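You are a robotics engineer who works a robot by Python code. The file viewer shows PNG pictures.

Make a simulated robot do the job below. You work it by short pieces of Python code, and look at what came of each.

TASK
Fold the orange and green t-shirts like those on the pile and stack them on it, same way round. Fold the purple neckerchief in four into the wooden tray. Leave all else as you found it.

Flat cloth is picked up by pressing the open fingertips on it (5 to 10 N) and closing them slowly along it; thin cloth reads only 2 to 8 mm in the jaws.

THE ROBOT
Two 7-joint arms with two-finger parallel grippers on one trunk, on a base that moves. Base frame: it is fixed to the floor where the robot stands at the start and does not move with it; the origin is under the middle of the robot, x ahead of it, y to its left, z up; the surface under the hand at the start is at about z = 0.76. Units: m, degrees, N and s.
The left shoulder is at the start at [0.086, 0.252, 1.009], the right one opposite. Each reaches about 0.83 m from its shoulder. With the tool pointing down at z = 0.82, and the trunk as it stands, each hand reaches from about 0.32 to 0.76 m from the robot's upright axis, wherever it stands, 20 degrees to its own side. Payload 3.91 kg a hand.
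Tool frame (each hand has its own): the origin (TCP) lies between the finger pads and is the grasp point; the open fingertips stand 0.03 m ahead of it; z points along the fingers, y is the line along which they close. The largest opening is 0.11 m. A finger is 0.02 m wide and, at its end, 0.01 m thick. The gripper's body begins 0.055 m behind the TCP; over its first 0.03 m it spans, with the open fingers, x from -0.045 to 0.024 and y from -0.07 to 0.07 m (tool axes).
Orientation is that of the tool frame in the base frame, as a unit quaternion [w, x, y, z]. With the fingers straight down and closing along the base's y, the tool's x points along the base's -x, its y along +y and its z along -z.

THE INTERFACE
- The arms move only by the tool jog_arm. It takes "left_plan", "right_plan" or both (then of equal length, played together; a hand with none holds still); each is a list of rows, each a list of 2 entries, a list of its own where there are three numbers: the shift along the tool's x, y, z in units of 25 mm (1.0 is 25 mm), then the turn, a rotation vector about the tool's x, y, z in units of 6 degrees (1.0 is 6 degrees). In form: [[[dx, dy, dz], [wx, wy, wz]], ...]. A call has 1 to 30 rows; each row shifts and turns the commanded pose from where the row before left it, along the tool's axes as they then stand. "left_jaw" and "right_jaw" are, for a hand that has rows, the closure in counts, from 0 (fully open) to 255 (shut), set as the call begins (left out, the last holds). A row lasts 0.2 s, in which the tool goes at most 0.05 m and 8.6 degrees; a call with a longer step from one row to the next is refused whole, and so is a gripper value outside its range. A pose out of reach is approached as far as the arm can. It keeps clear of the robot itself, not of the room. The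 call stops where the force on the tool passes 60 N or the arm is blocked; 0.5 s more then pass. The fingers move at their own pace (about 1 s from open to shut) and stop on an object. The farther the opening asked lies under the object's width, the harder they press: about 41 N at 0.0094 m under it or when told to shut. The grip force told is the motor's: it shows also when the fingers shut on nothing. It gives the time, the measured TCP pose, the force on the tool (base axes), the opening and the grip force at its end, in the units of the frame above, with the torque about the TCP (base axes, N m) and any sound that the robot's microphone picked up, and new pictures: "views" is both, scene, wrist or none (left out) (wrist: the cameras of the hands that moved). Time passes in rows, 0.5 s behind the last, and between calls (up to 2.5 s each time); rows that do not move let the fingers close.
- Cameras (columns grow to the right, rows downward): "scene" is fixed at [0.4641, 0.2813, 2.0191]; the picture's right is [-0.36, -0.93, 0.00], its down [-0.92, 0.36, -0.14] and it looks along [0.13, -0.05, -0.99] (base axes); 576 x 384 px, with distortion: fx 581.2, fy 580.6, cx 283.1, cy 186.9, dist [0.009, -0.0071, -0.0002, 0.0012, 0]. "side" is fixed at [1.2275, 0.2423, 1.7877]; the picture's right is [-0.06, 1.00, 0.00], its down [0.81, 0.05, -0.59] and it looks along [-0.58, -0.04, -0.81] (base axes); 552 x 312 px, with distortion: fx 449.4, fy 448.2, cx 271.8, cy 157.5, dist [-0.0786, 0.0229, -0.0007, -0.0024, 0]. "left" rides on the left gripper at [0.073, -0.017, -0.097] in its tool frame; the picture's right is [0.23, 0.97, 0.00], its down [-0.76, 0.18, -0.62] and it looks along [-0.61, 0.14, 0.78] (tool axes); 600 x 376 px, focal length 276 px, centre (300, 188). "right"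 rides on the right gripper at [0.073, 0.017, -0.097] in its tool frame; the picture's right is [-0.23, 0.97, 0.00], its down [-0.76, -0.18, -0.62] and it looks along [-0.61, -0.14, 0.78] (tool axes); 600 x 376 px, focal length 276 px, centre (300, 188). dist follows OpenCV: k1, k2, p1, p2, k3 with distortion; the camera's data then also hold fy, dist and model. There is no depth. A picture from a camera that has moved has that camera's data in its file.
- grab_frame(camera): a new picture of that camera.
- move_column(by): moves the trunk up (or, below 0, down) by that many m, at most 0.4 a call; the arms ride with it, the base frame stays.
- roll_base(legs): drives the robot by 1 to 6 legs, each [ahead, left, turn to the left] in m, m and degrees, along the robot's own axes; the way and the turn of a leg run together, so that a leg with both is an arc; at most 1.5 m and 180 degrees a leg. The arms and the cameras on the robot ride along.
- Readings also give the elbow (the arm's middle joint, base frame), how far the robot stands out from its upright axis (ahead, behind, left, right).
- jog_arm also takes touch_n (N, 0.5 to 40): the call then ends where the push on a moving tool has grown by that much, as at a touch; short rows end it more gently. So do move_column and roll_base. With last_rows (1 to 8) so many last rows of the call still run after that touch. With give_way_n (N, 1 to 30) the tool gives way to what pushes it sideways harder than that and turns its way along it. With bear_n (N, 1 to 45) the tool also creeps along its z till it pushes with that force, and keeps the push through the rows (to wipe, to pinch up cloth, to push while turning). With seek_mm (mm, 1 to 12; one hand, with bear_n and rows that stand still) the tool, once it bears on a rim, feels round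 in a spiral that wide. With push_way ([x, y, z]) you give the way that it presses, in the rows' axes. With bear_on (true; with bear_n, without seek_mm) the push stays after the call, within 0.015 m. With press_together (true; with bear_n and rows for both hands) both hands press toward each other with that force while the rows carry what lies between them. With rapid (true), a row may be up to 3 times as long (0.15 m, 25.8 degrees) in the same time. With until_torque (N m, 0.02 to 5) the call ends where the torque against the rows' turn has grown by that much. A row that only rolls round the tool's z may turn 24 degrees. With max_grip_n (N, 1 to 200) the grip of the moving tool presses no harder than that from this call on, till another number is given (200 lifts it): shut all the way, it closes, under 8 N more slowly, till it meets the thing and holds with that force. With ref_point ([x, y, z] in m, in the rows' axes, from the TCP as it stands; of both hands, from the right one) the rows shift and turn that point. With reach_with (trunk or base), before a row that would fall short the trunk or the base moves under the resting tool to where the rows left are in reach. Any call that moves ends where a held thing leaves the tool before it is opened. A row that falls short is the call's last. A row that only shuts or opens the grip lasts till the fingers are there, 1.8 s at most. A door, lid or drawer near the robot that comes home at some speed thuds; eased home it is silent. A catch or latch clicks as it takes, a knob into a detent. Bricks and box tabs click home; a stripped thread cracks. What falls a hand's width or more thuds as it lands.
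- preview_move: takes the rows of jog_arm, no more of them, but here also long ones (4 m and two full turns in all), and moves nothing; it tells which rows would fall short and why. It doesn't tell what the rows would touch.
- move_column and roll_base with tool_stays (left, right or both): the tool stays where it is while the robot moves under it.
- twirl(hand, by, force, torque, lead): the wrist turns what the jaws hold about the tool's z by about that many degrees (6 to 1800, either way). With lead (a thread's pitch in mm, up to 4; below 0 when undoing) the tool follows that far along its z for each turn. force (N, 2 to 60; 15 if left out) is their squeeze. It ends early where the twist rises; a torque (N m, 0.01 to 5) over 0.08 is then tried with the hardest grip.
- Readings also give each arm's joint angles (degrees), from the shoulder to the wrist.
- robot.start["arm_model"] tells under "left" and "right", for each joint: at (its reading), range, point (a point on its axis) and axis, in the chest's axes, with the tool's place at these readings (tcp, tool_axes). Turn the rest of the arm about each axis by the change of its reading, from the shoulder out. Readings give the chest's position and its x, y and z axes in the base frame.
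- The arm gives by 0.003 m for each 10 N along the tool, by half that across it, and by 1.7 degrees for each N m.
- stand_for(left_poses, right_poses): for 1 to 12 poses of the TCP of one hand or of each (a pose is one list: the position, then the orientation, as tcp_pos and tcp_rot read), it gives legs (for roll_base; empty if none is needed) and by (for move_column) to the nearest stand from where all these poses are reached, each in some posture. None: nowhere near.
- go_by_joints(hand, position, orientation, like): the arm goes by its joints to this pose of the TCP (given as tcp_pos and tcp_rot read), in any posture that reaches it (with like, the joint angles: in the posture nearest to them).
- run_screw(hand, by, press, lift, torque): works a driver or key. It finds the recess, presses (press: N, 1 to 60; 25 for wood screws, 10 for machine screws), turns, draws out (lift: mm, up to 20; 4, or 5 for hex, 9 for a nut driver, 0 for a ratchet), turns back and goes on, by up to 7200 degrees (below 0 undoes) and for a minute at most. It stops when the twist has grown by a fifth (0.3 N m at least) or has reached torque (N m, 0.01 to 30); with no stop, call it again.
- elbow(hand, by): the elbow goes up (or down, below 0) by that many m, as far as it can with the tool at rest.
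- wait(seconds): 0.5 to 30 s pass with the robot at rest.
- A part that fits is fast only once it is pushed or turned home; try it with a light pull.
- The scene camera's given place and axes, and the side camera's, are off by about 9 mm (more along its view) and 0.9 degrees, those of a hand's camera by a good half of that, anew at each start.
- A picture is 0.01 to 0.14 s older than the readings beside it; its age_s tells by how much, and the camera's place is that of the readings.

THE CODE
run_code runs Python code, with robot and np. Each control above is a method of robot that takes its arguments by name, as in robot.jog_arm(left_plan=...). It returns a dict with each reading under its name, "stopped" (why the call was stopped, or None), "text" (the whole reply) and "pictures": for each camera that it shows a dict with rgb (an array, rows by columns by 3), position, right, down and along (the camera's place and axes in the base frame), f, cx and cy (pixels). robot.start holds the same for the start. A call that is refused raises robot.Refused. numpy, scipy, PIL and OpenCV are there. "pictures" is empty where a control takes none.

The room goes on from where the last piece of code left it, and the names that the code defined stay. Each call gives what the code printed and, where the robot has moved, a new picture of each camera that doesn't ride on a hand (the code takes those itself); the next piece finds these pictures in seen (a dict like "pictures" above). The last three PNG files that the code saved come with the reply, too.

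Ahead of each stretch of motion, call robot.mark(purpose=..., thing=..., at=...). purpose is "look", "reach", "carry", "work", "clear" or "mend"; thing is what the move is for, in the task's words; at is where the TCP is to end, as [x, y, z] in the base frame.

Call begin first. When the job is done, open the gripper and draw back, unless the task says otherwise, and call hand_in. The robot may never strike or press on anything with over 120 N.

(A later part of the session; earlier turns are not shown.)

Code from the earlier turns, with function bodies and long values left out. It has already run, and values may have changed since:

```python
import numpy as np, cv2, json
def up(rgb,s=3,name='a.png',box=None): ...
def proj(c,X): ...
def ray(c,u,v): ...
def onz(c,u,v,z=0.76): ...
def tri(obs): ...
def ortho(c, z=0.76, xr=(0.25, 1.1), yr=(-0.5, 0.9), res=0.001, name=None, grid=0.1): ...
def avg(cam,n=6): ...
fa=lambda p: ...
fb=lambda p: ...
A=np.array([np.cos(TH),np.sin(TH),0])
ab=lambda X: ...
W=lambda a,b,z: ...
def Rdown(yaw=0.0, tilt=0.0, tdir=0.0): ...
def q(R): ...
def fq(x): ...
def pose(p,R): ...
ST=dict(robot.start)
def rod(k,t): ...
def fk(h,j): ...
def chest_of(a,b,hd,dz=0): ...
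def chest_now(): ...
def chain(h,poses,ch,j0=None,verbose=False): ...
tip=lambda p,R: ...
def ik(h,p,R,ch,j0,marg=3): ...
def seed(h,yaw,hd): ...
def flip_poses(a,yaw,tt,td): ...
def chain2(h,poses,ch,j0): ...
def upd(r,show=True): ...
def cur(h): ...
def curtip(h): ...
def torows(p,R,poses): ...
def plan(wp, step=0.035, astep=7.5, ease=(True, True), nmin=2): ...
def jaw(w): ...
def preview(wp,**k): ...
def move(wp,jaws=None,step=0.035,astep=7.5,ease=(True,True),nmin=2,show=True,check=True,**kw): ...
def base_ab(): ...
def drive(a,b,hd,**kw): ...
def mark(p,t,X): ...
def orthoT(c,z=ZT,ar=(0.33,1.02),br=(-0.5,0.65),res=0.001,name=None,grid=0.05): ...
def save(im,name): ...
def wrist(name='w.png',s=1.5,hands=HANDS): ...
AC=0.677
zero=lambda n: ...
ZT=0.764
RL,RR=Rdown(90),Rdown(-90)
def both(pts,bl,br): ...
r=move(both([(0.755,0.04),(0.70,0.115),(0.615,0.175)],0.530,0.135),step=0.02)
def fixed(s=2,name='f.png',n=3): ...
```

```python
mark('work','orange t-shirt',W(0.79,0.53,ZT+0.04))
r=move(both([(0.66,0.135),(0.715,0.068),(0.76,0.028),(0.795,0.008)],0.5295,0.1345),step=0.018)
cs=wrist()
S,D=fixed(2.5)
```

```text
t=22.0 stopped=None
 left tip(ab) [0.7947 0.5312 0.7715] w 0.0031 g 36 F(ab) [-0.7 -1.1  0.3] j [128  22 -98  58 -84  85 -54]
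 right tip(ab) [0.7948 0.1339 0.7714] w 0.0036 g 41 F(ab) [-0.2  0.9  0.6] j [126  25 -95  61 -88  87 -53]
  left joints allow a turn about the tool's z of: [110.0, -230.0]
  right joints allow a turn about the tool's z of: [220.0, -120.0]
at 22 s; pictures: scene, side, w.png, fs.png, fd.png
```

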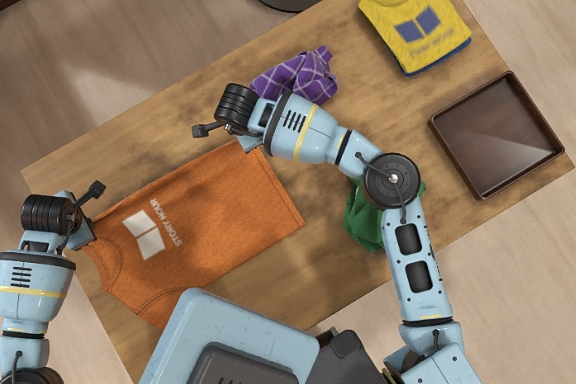

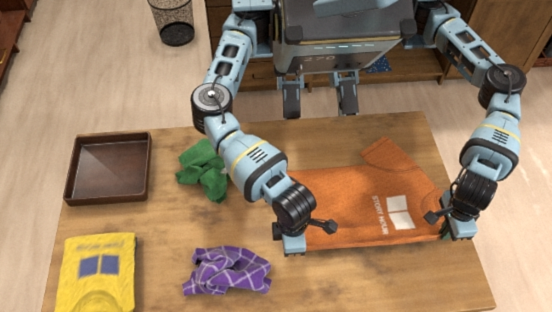

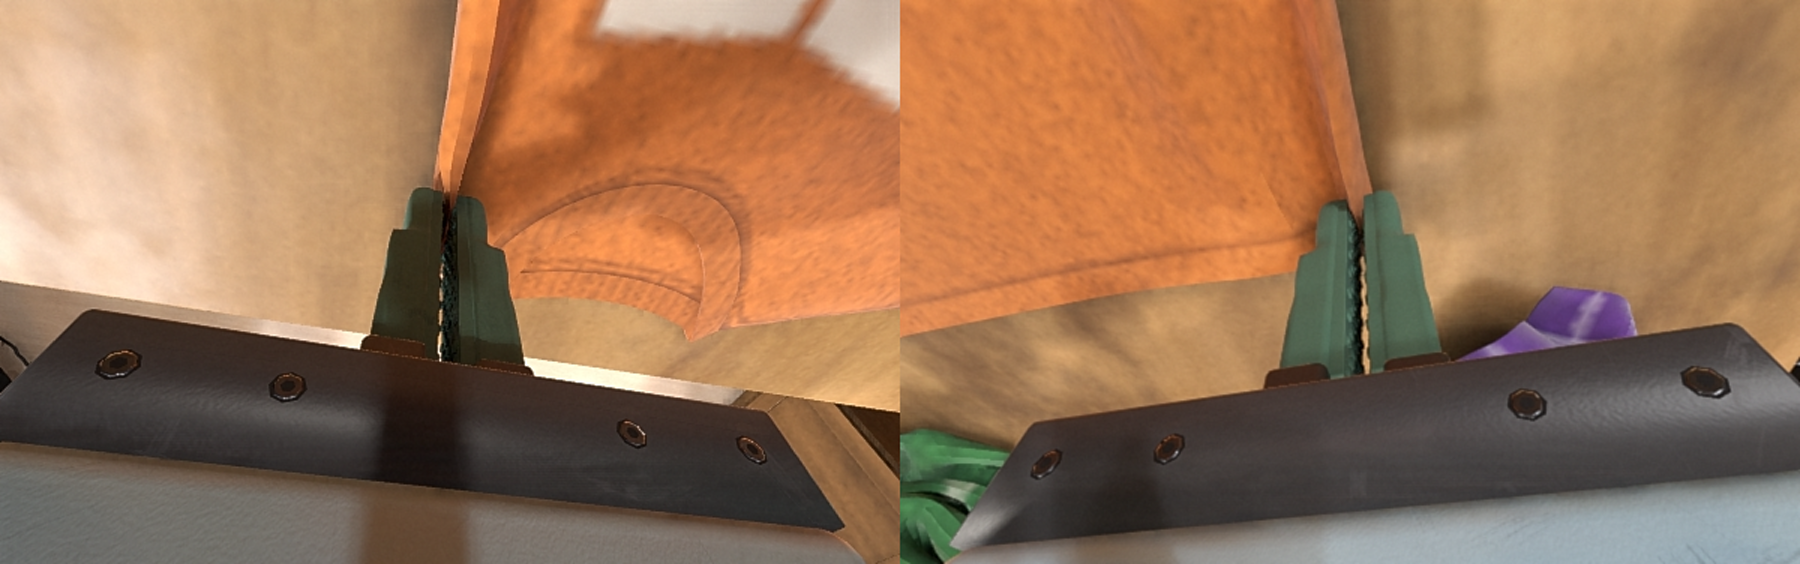

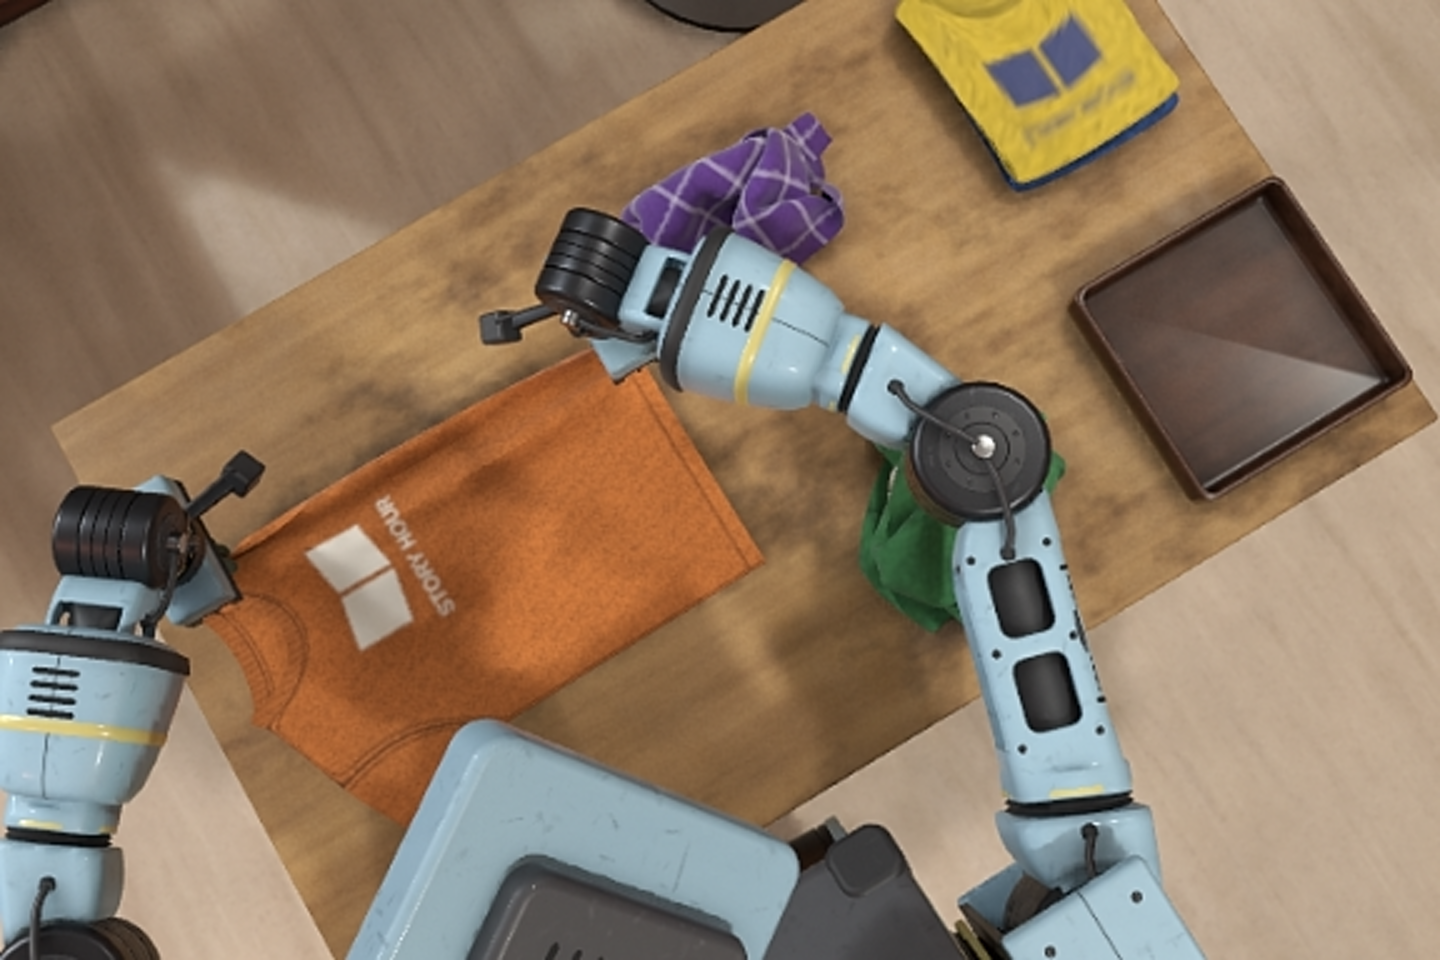

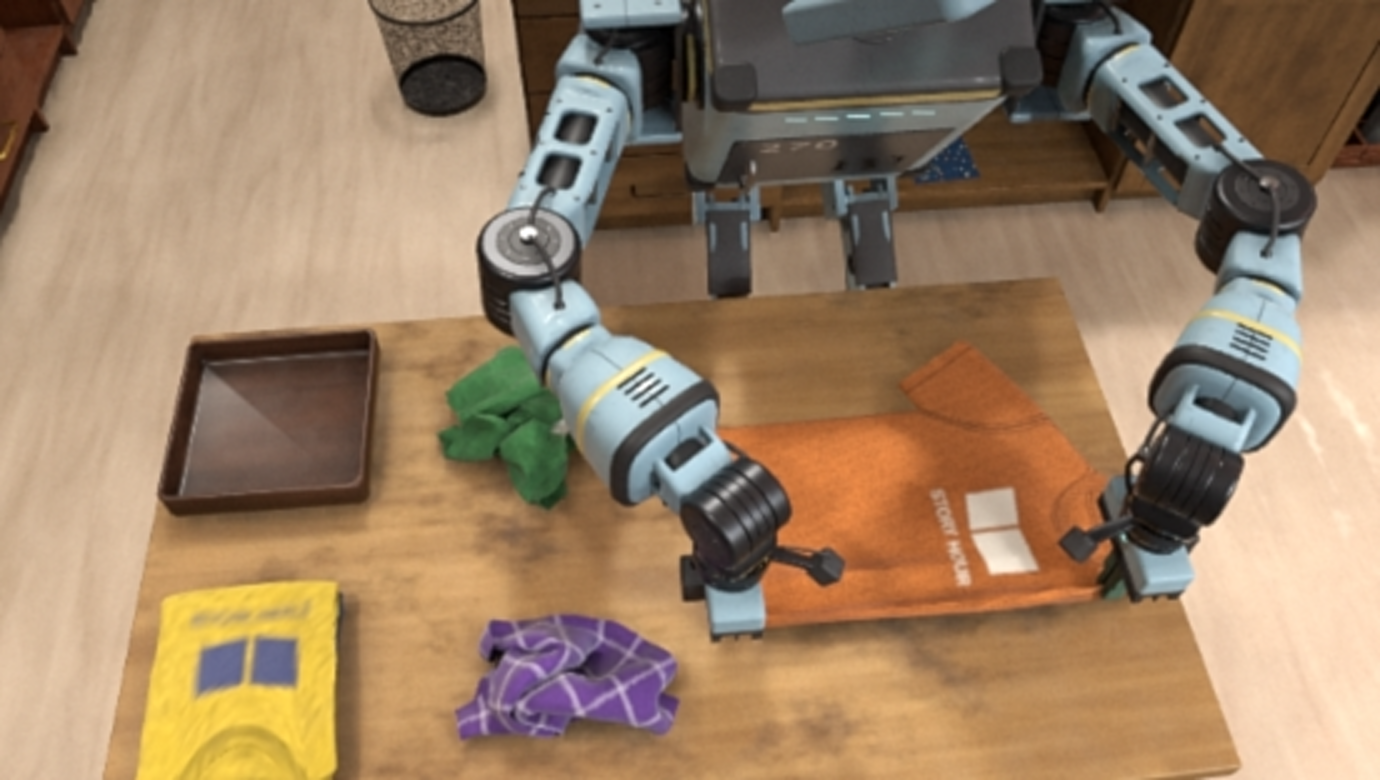

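```python
print(ab(onz(D,1016/2.5,488/2.5,0.76)),ab(onz(D,1038/2.5,571/2.5,0.76)),ab(onz(S,764/2.5,561/2.5,0.76)))
mark('clear','orange t-shirt',W(0.81,0.53,ZT+0.08))
r=move(both([(0.812,0.010)],0.530,0.134),jaws={'left':0.04,'right':0.04},nmin=3,show=False)
mark('reach','orange t-shirt',W(0.625,0.528,ZT+0.07))
r=move(both([(0.815,0.045),(0.74,0.07),(0.625,0.04)],0.528,0.137),step=0.03)
cs=wrist()
S,D=fixed(2.5)
save(np.hstack([orthoT(cs['left'],ZT,ar=(0.5,0.86),br=(0.40,0.64),res=0.0005,grid=0.02),orthoT(cs['right'],ZT,ar=(0.5,0.86),br=(0.02,0.26),res=0.0005,grid=0.02),orthoT(D,0.76,ar=(0.5,0.86),br=(0.1,0.6),res=0.0005,grid=0.02)]),'o.png')
```

```text
[0.6689122  0.46389795 0.76      ] [0.7683389  0.46061234 0.76      ] [0.55956621 0.11540867 0.76      ]
t=25.8 stopped=None
 left tip(ab) [0.6253 0.5282 0.8036] w 0.0401 g 0 F(ab) [-0.  -0.1 -0.1] j [134  43 -98 110 -85  85 -25]
 right tip(ab) [0.6253 0.1369 0.8029] w 0.0406 g 0 F(ab) [ 0.1 -0.   0. ] j [130  46 -94 111 -87  88 -24]
  left joints allow a turn about the tool's z of: [140.0, -200.0]
  right joints allow a turn about the tool's z of: [190.0, -140.0]
at 26 s; pictures: scene, side, fs.png, fd.png, o.png
```

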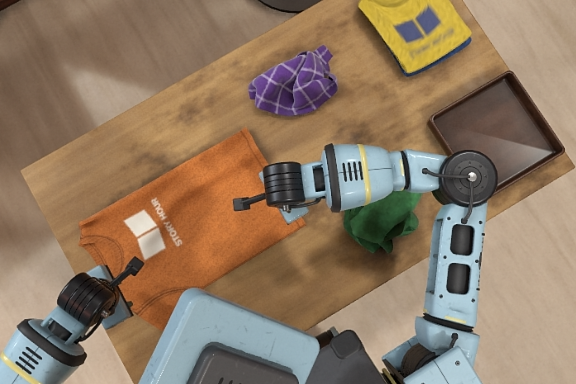

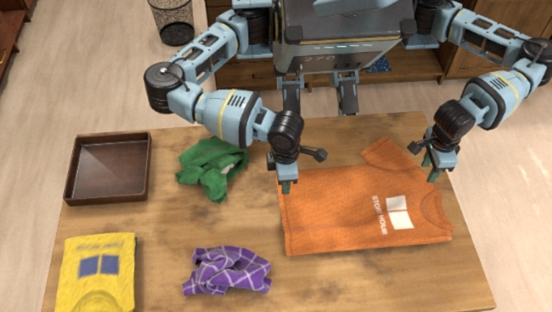

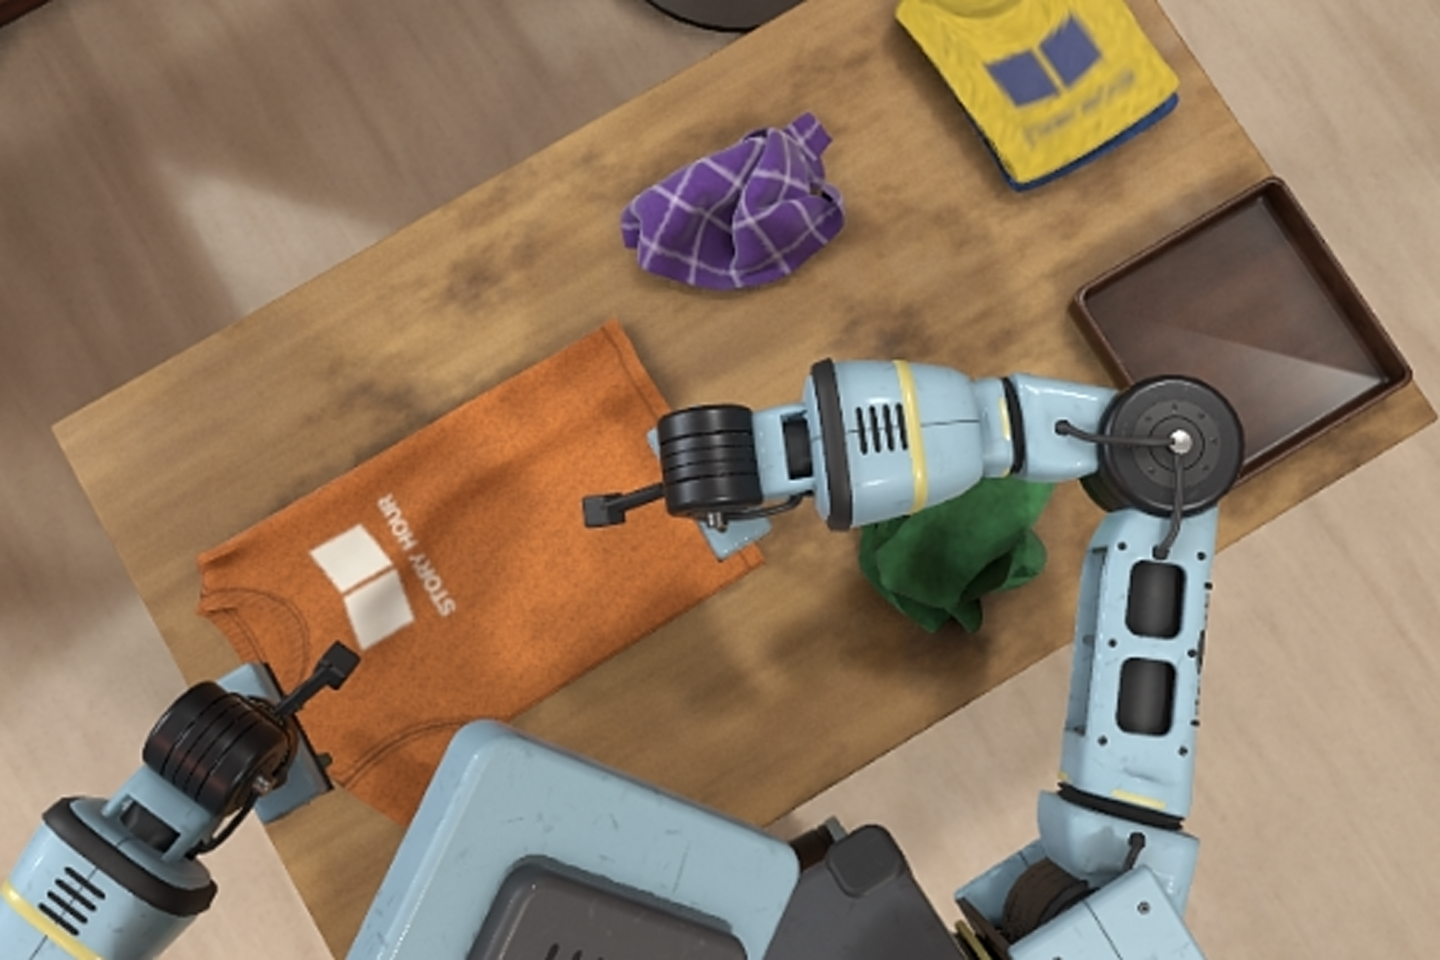

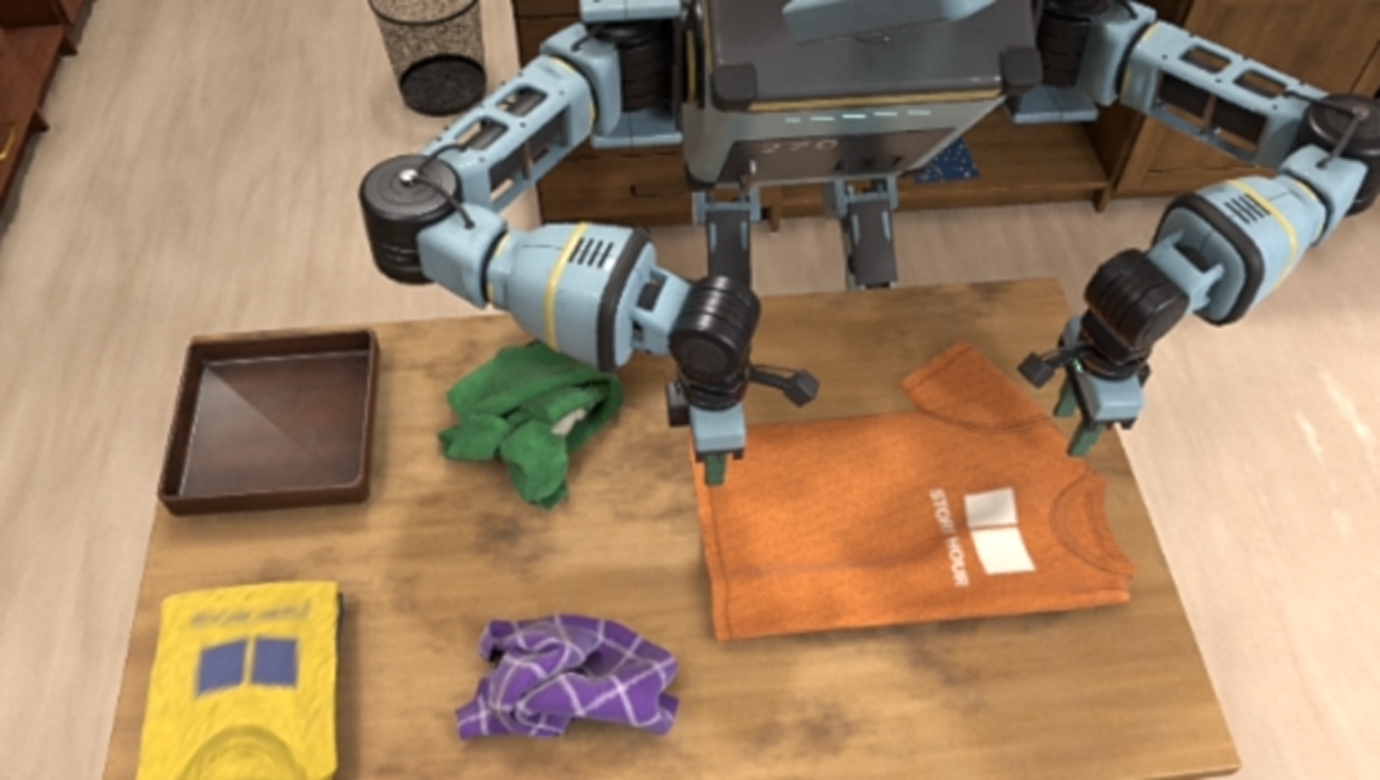

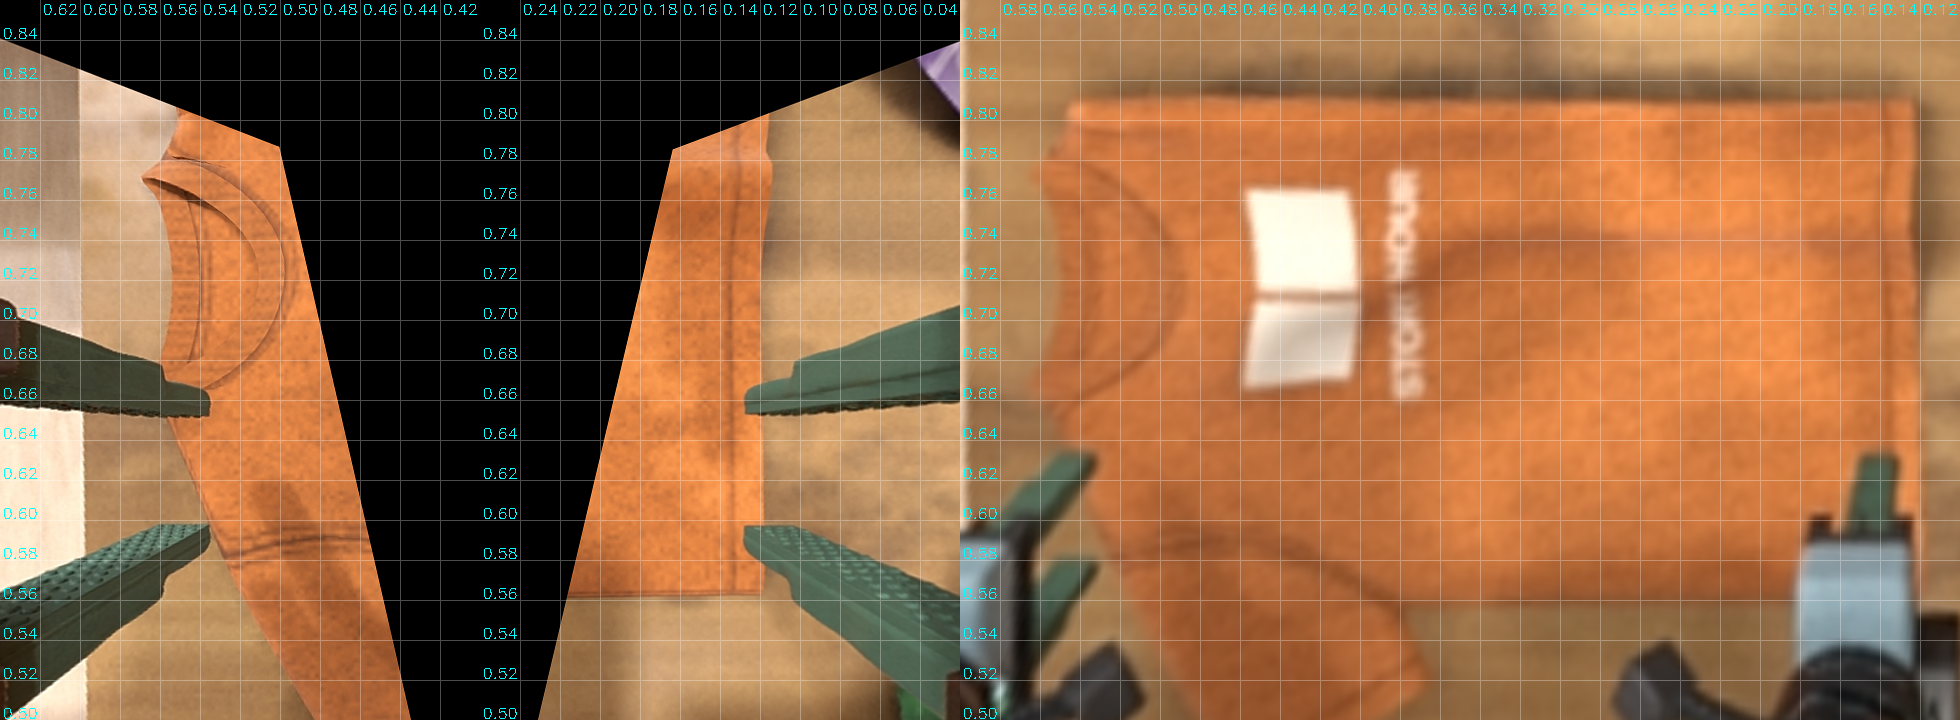

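```python
for zz in (0.765,0.78,0.795): print(ab(onz(D,1010/2.5,456/2.5,zz)).round(3))
def shift_rows(h,v,n,extra=0):
    R=cur(h)[1];return [[(R.inv().apply(v)/n/0.025).tolist(),[0,0,0]]]*n+zero(extra)
def pinch(sh,n=4,force=7,grip=35):
    hs=list(sh)
    r=upd(robot.jog_arm(**{h+'_plan':zero(3) for h in hs},bear_n=force),False)
    print('press',[(ab(curtip(h)).round(4),round(ST[h+'_contact_force'][2],1)) for h in hs])
    return upd(robot.jog_arm(**{h+'_plan':shift_rows(h,sh[h],n,3) for h in hs},**{h+'_jaw':255 for h in hs},bear_n=force,max_grip_n=grip))
mark('reach','orange t-shirt',W(0.632,0.527,ZT+0.03))
r=move(both([(0.632,0.002)],0.526,0.137),step=0.014,show=False)
r=pinch({'left':0.018*A,'right':0.018*A})
cs=wrist()
S,D=fixed(2.5)
```

```text
[0.631 0.466 0.765]
[0.64 0.46 0.78]
[0.649 0.454 0.795]
press [(array([0.6321, 0.5261, 0.7628]), 8.2), (array([0.6318, 0.1371, 0.7641]), 8.0)]
t=29.3 stopped=None
 left tip(ab) [0.6498 0.5255 0.7631] w 0.0034 g 41 F(ab) [-1.3 -0.4  7. ] j [ 130   40 -101  104  -88   81  -28]
 right tip(ab) [0.6492 0.137  0.7646] w 0.0032 g 41 F(ab) [-1.2  0.5  6.5] j [126  43 -95 105 -91  85 -27]
  left_mean force: [-1.27, -0.58, 6.83]
  right_mean force: [-1.31, 0.14, 7.27]
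  left joints allow a turn about the tool's z of: [140.0, -200.0]
  right joints allow a turn about the tool's z of: [200.0, -140.0]
at 29 s; pictures: scene, side, w.png, fs.png, fd.png
```

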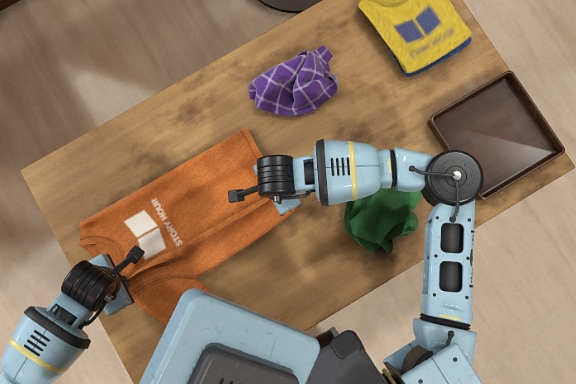

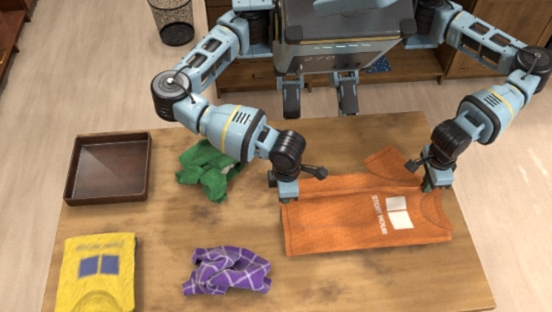

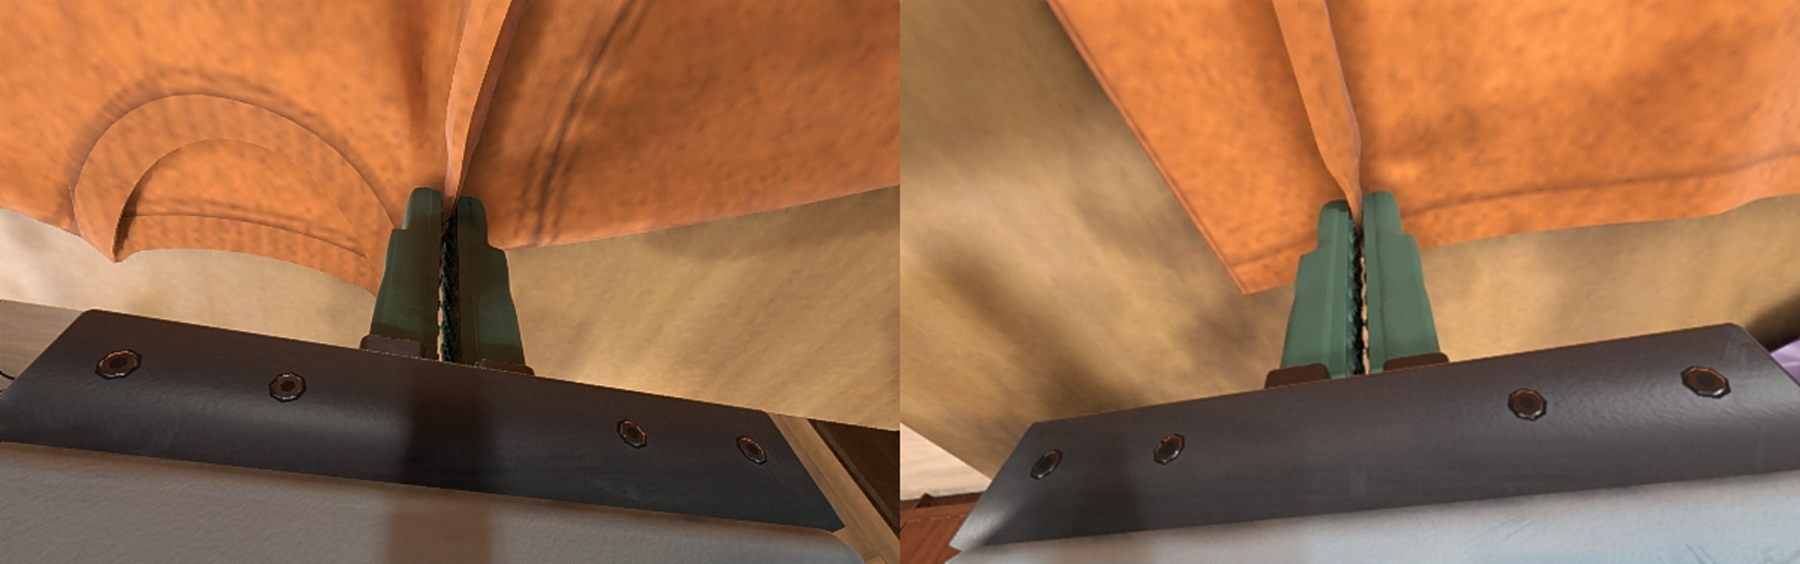

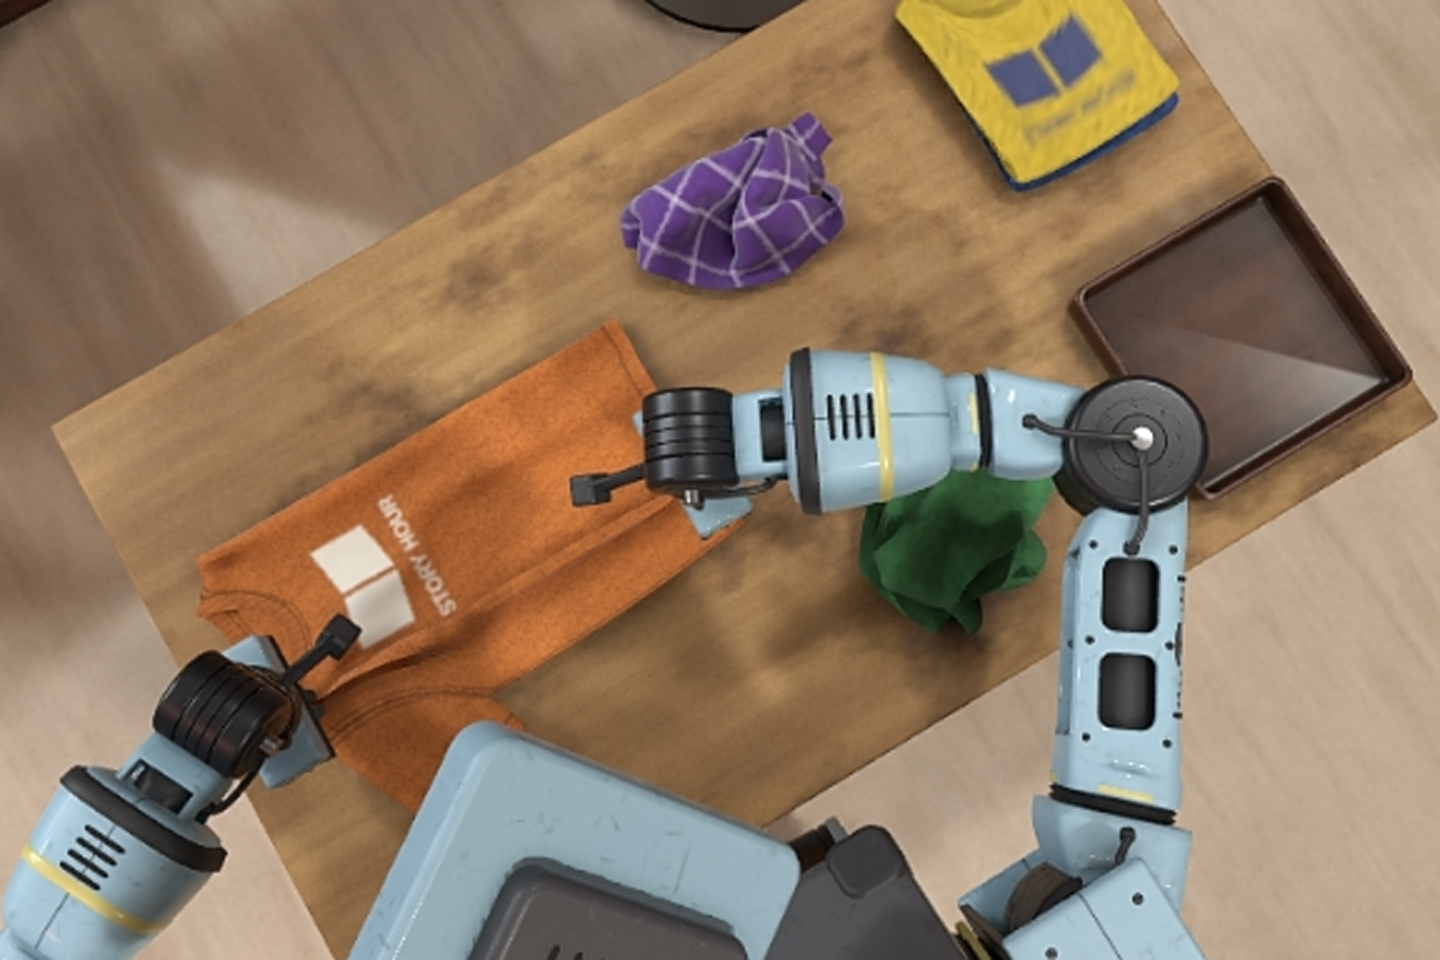

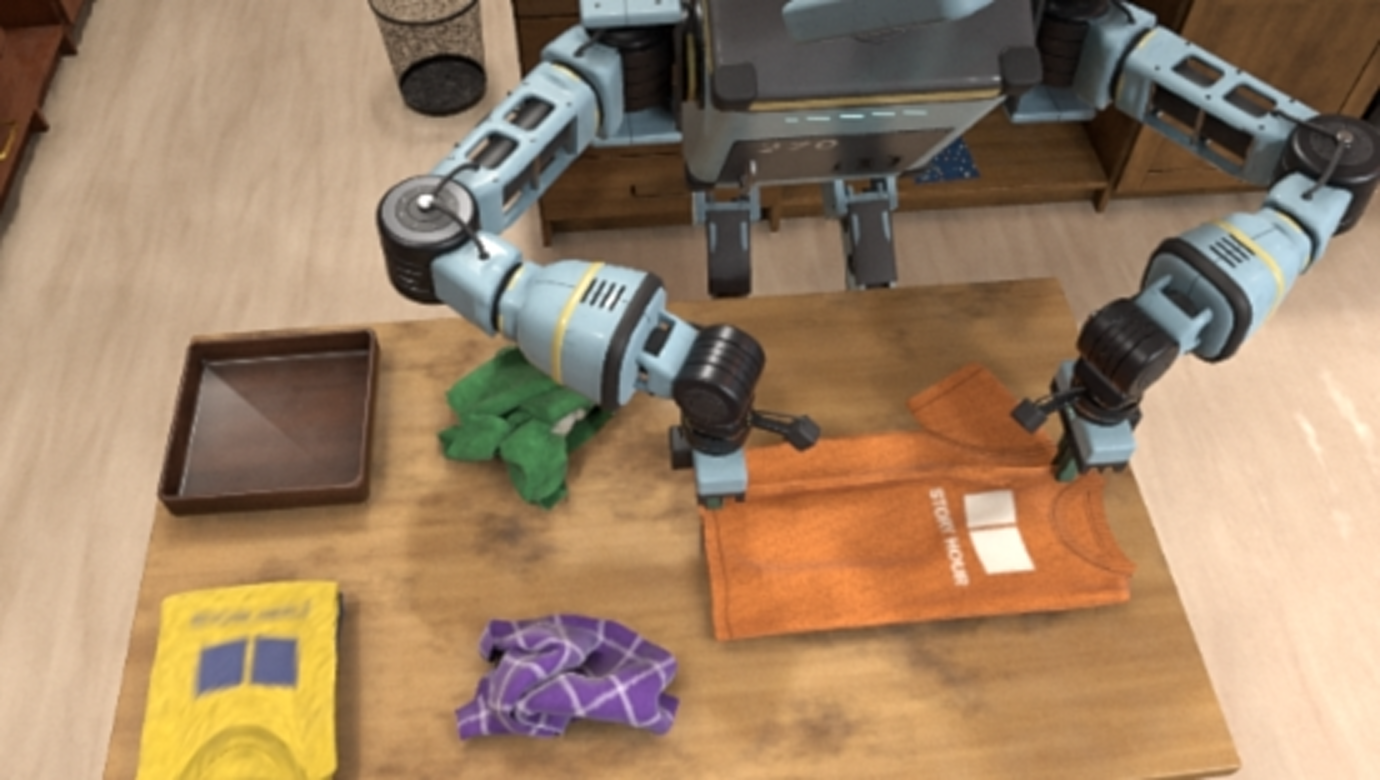

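```python
mark('work','orange t-shirt',W(0.79,0.53,ZT+0.205))
r=move(both([(0.657,0.04),(0.692,0.105),(0.745,0.155),(0.79,0.174)],0.5285,0.1345),step=0.02)
cs=wrist()
S,D=fixed(2.5)
```

```text
t=32.6 stopped=None
 left tip(ab) [0.791  0.5275 0.9334] w 0.0034 g 40 F(ab) [-0.1 -0.7 -0.1] j [141  19 -94  53 -79 100 -56]
 right tip(ab) [0.7909 0.1356 0.9343] w 0.0032 g 41 F(ab) [-0.2  0.3 -0.5] j [139  22 -89  55 -83 102 -55]
  left joints allow a turn about the tool's z of: [110.0, -230.0]
  right joints allow a turn about the tool's z of: [230.0, -110.0]
at 33 s; pictures: scene, side, w.png, fs.png, fd.png
```

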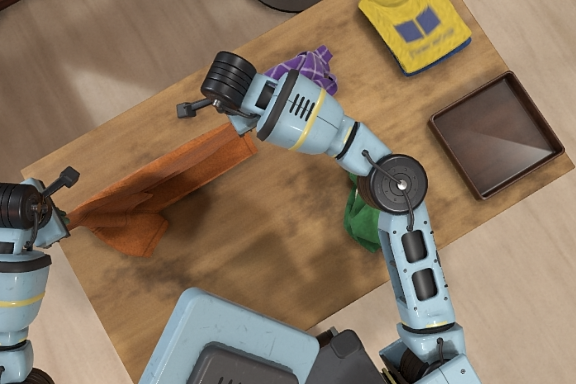

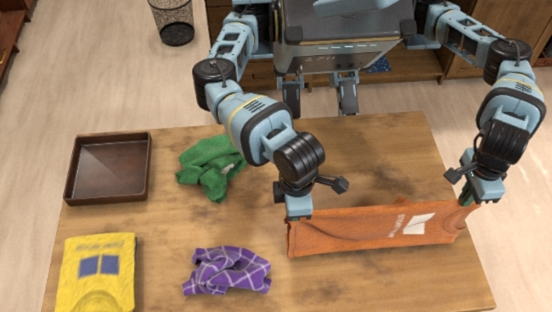

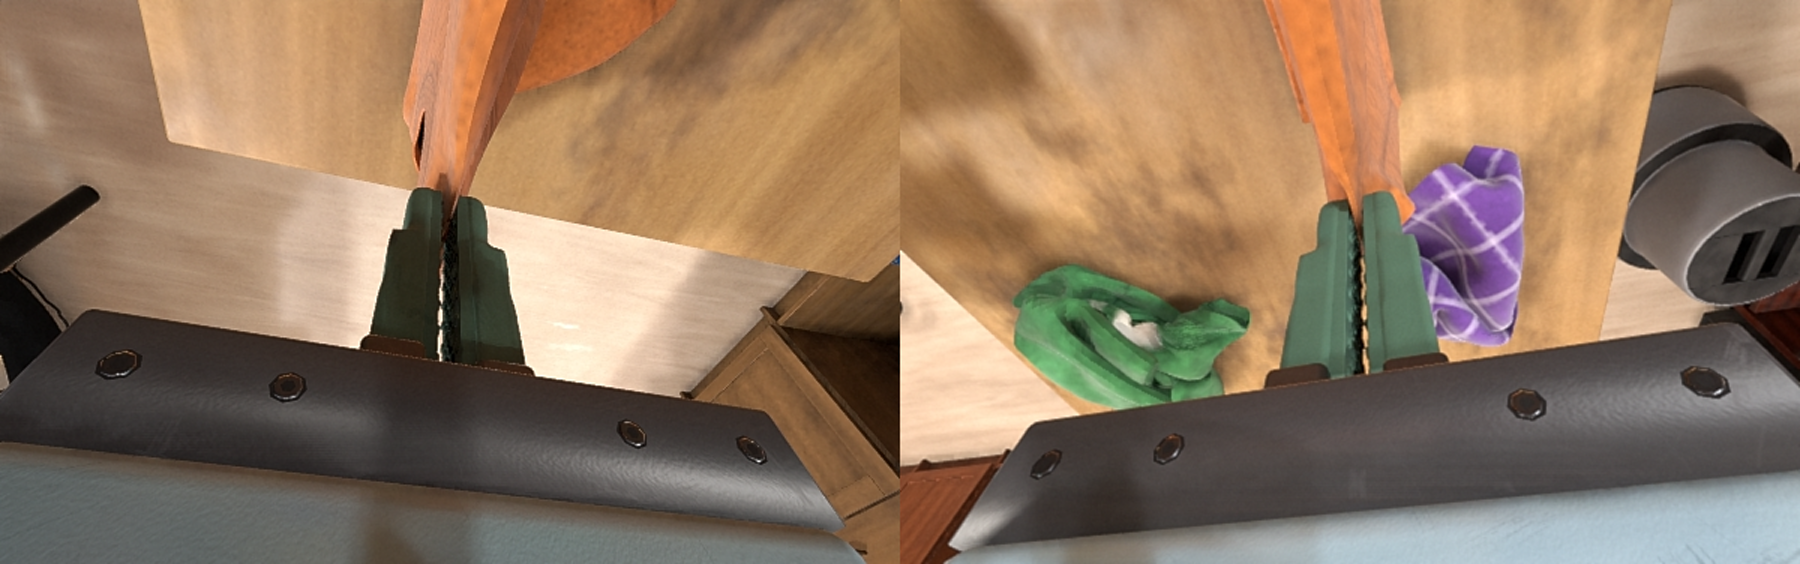

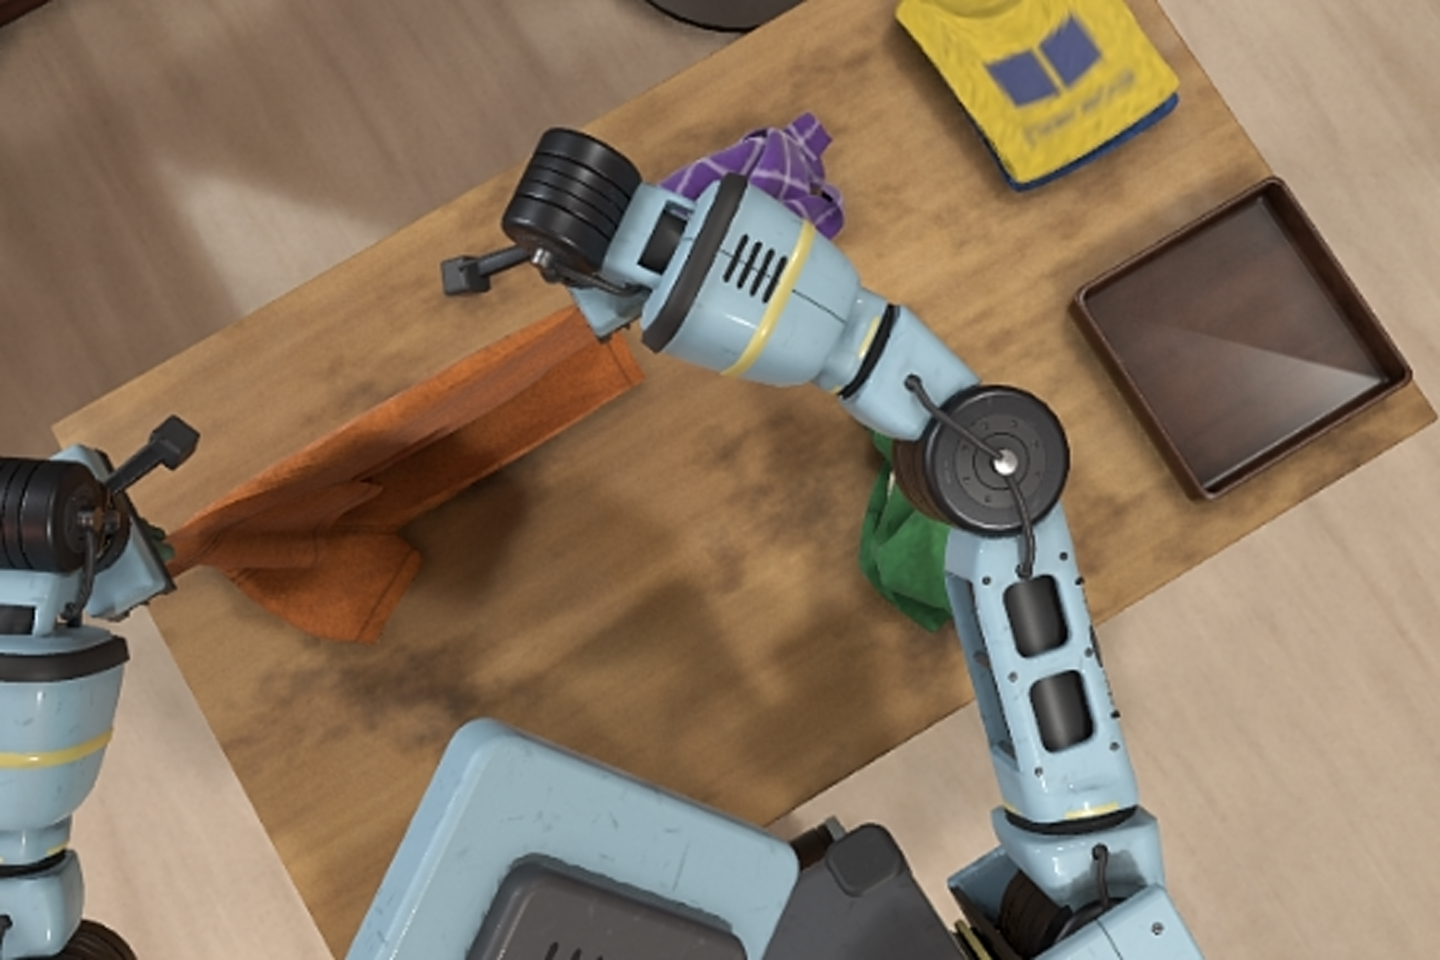

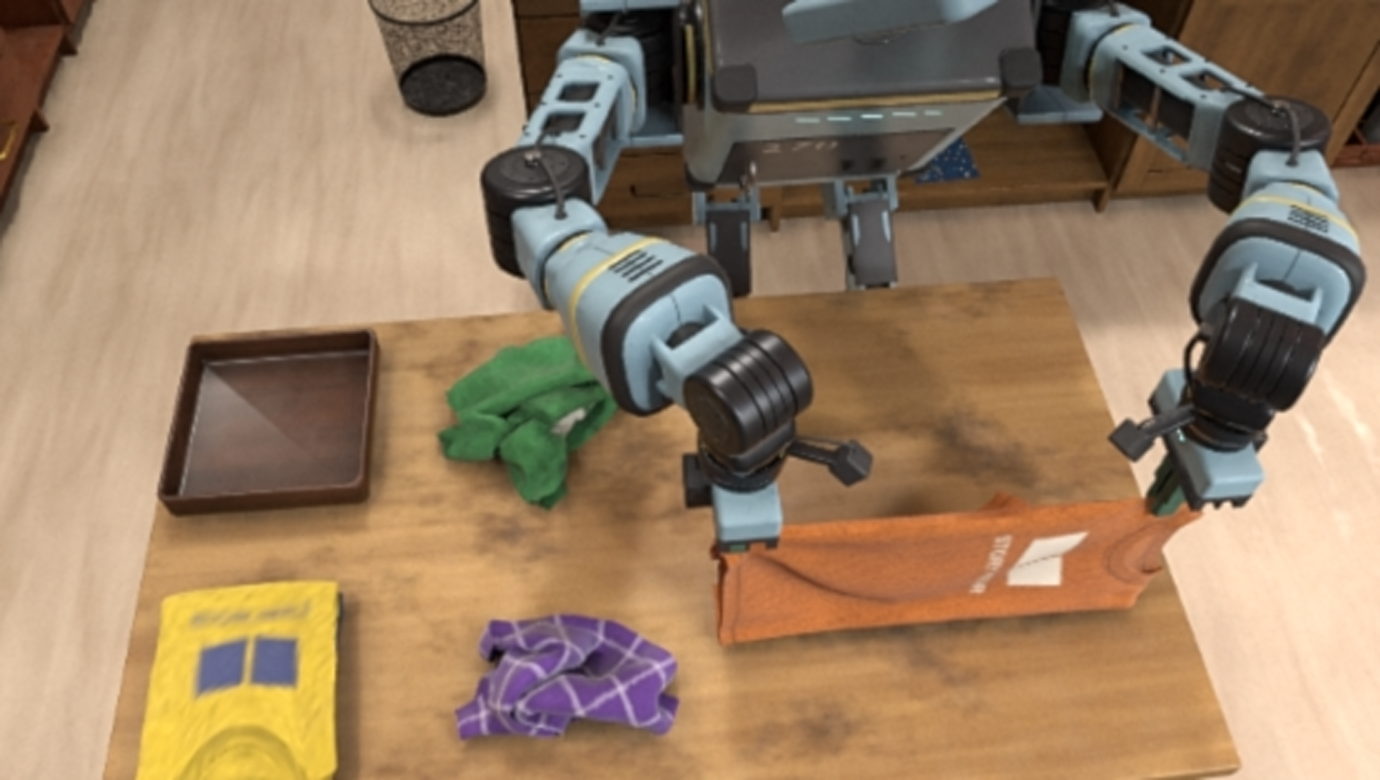

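```python
S=avg('scene',6)
im=S['rgb'].astype(float); im=(255*(im/255)**0.7).astype(np.uint8)
up(im,8,'a.png',(55,170,215,275))
orthoT(S,0.762,ar=(0.58,0.88),br=(0.08,0.62),res=0.0004,name='o.png',grid=0.02)
```

```text
at 33 s; pictures: a.png, o.png
```

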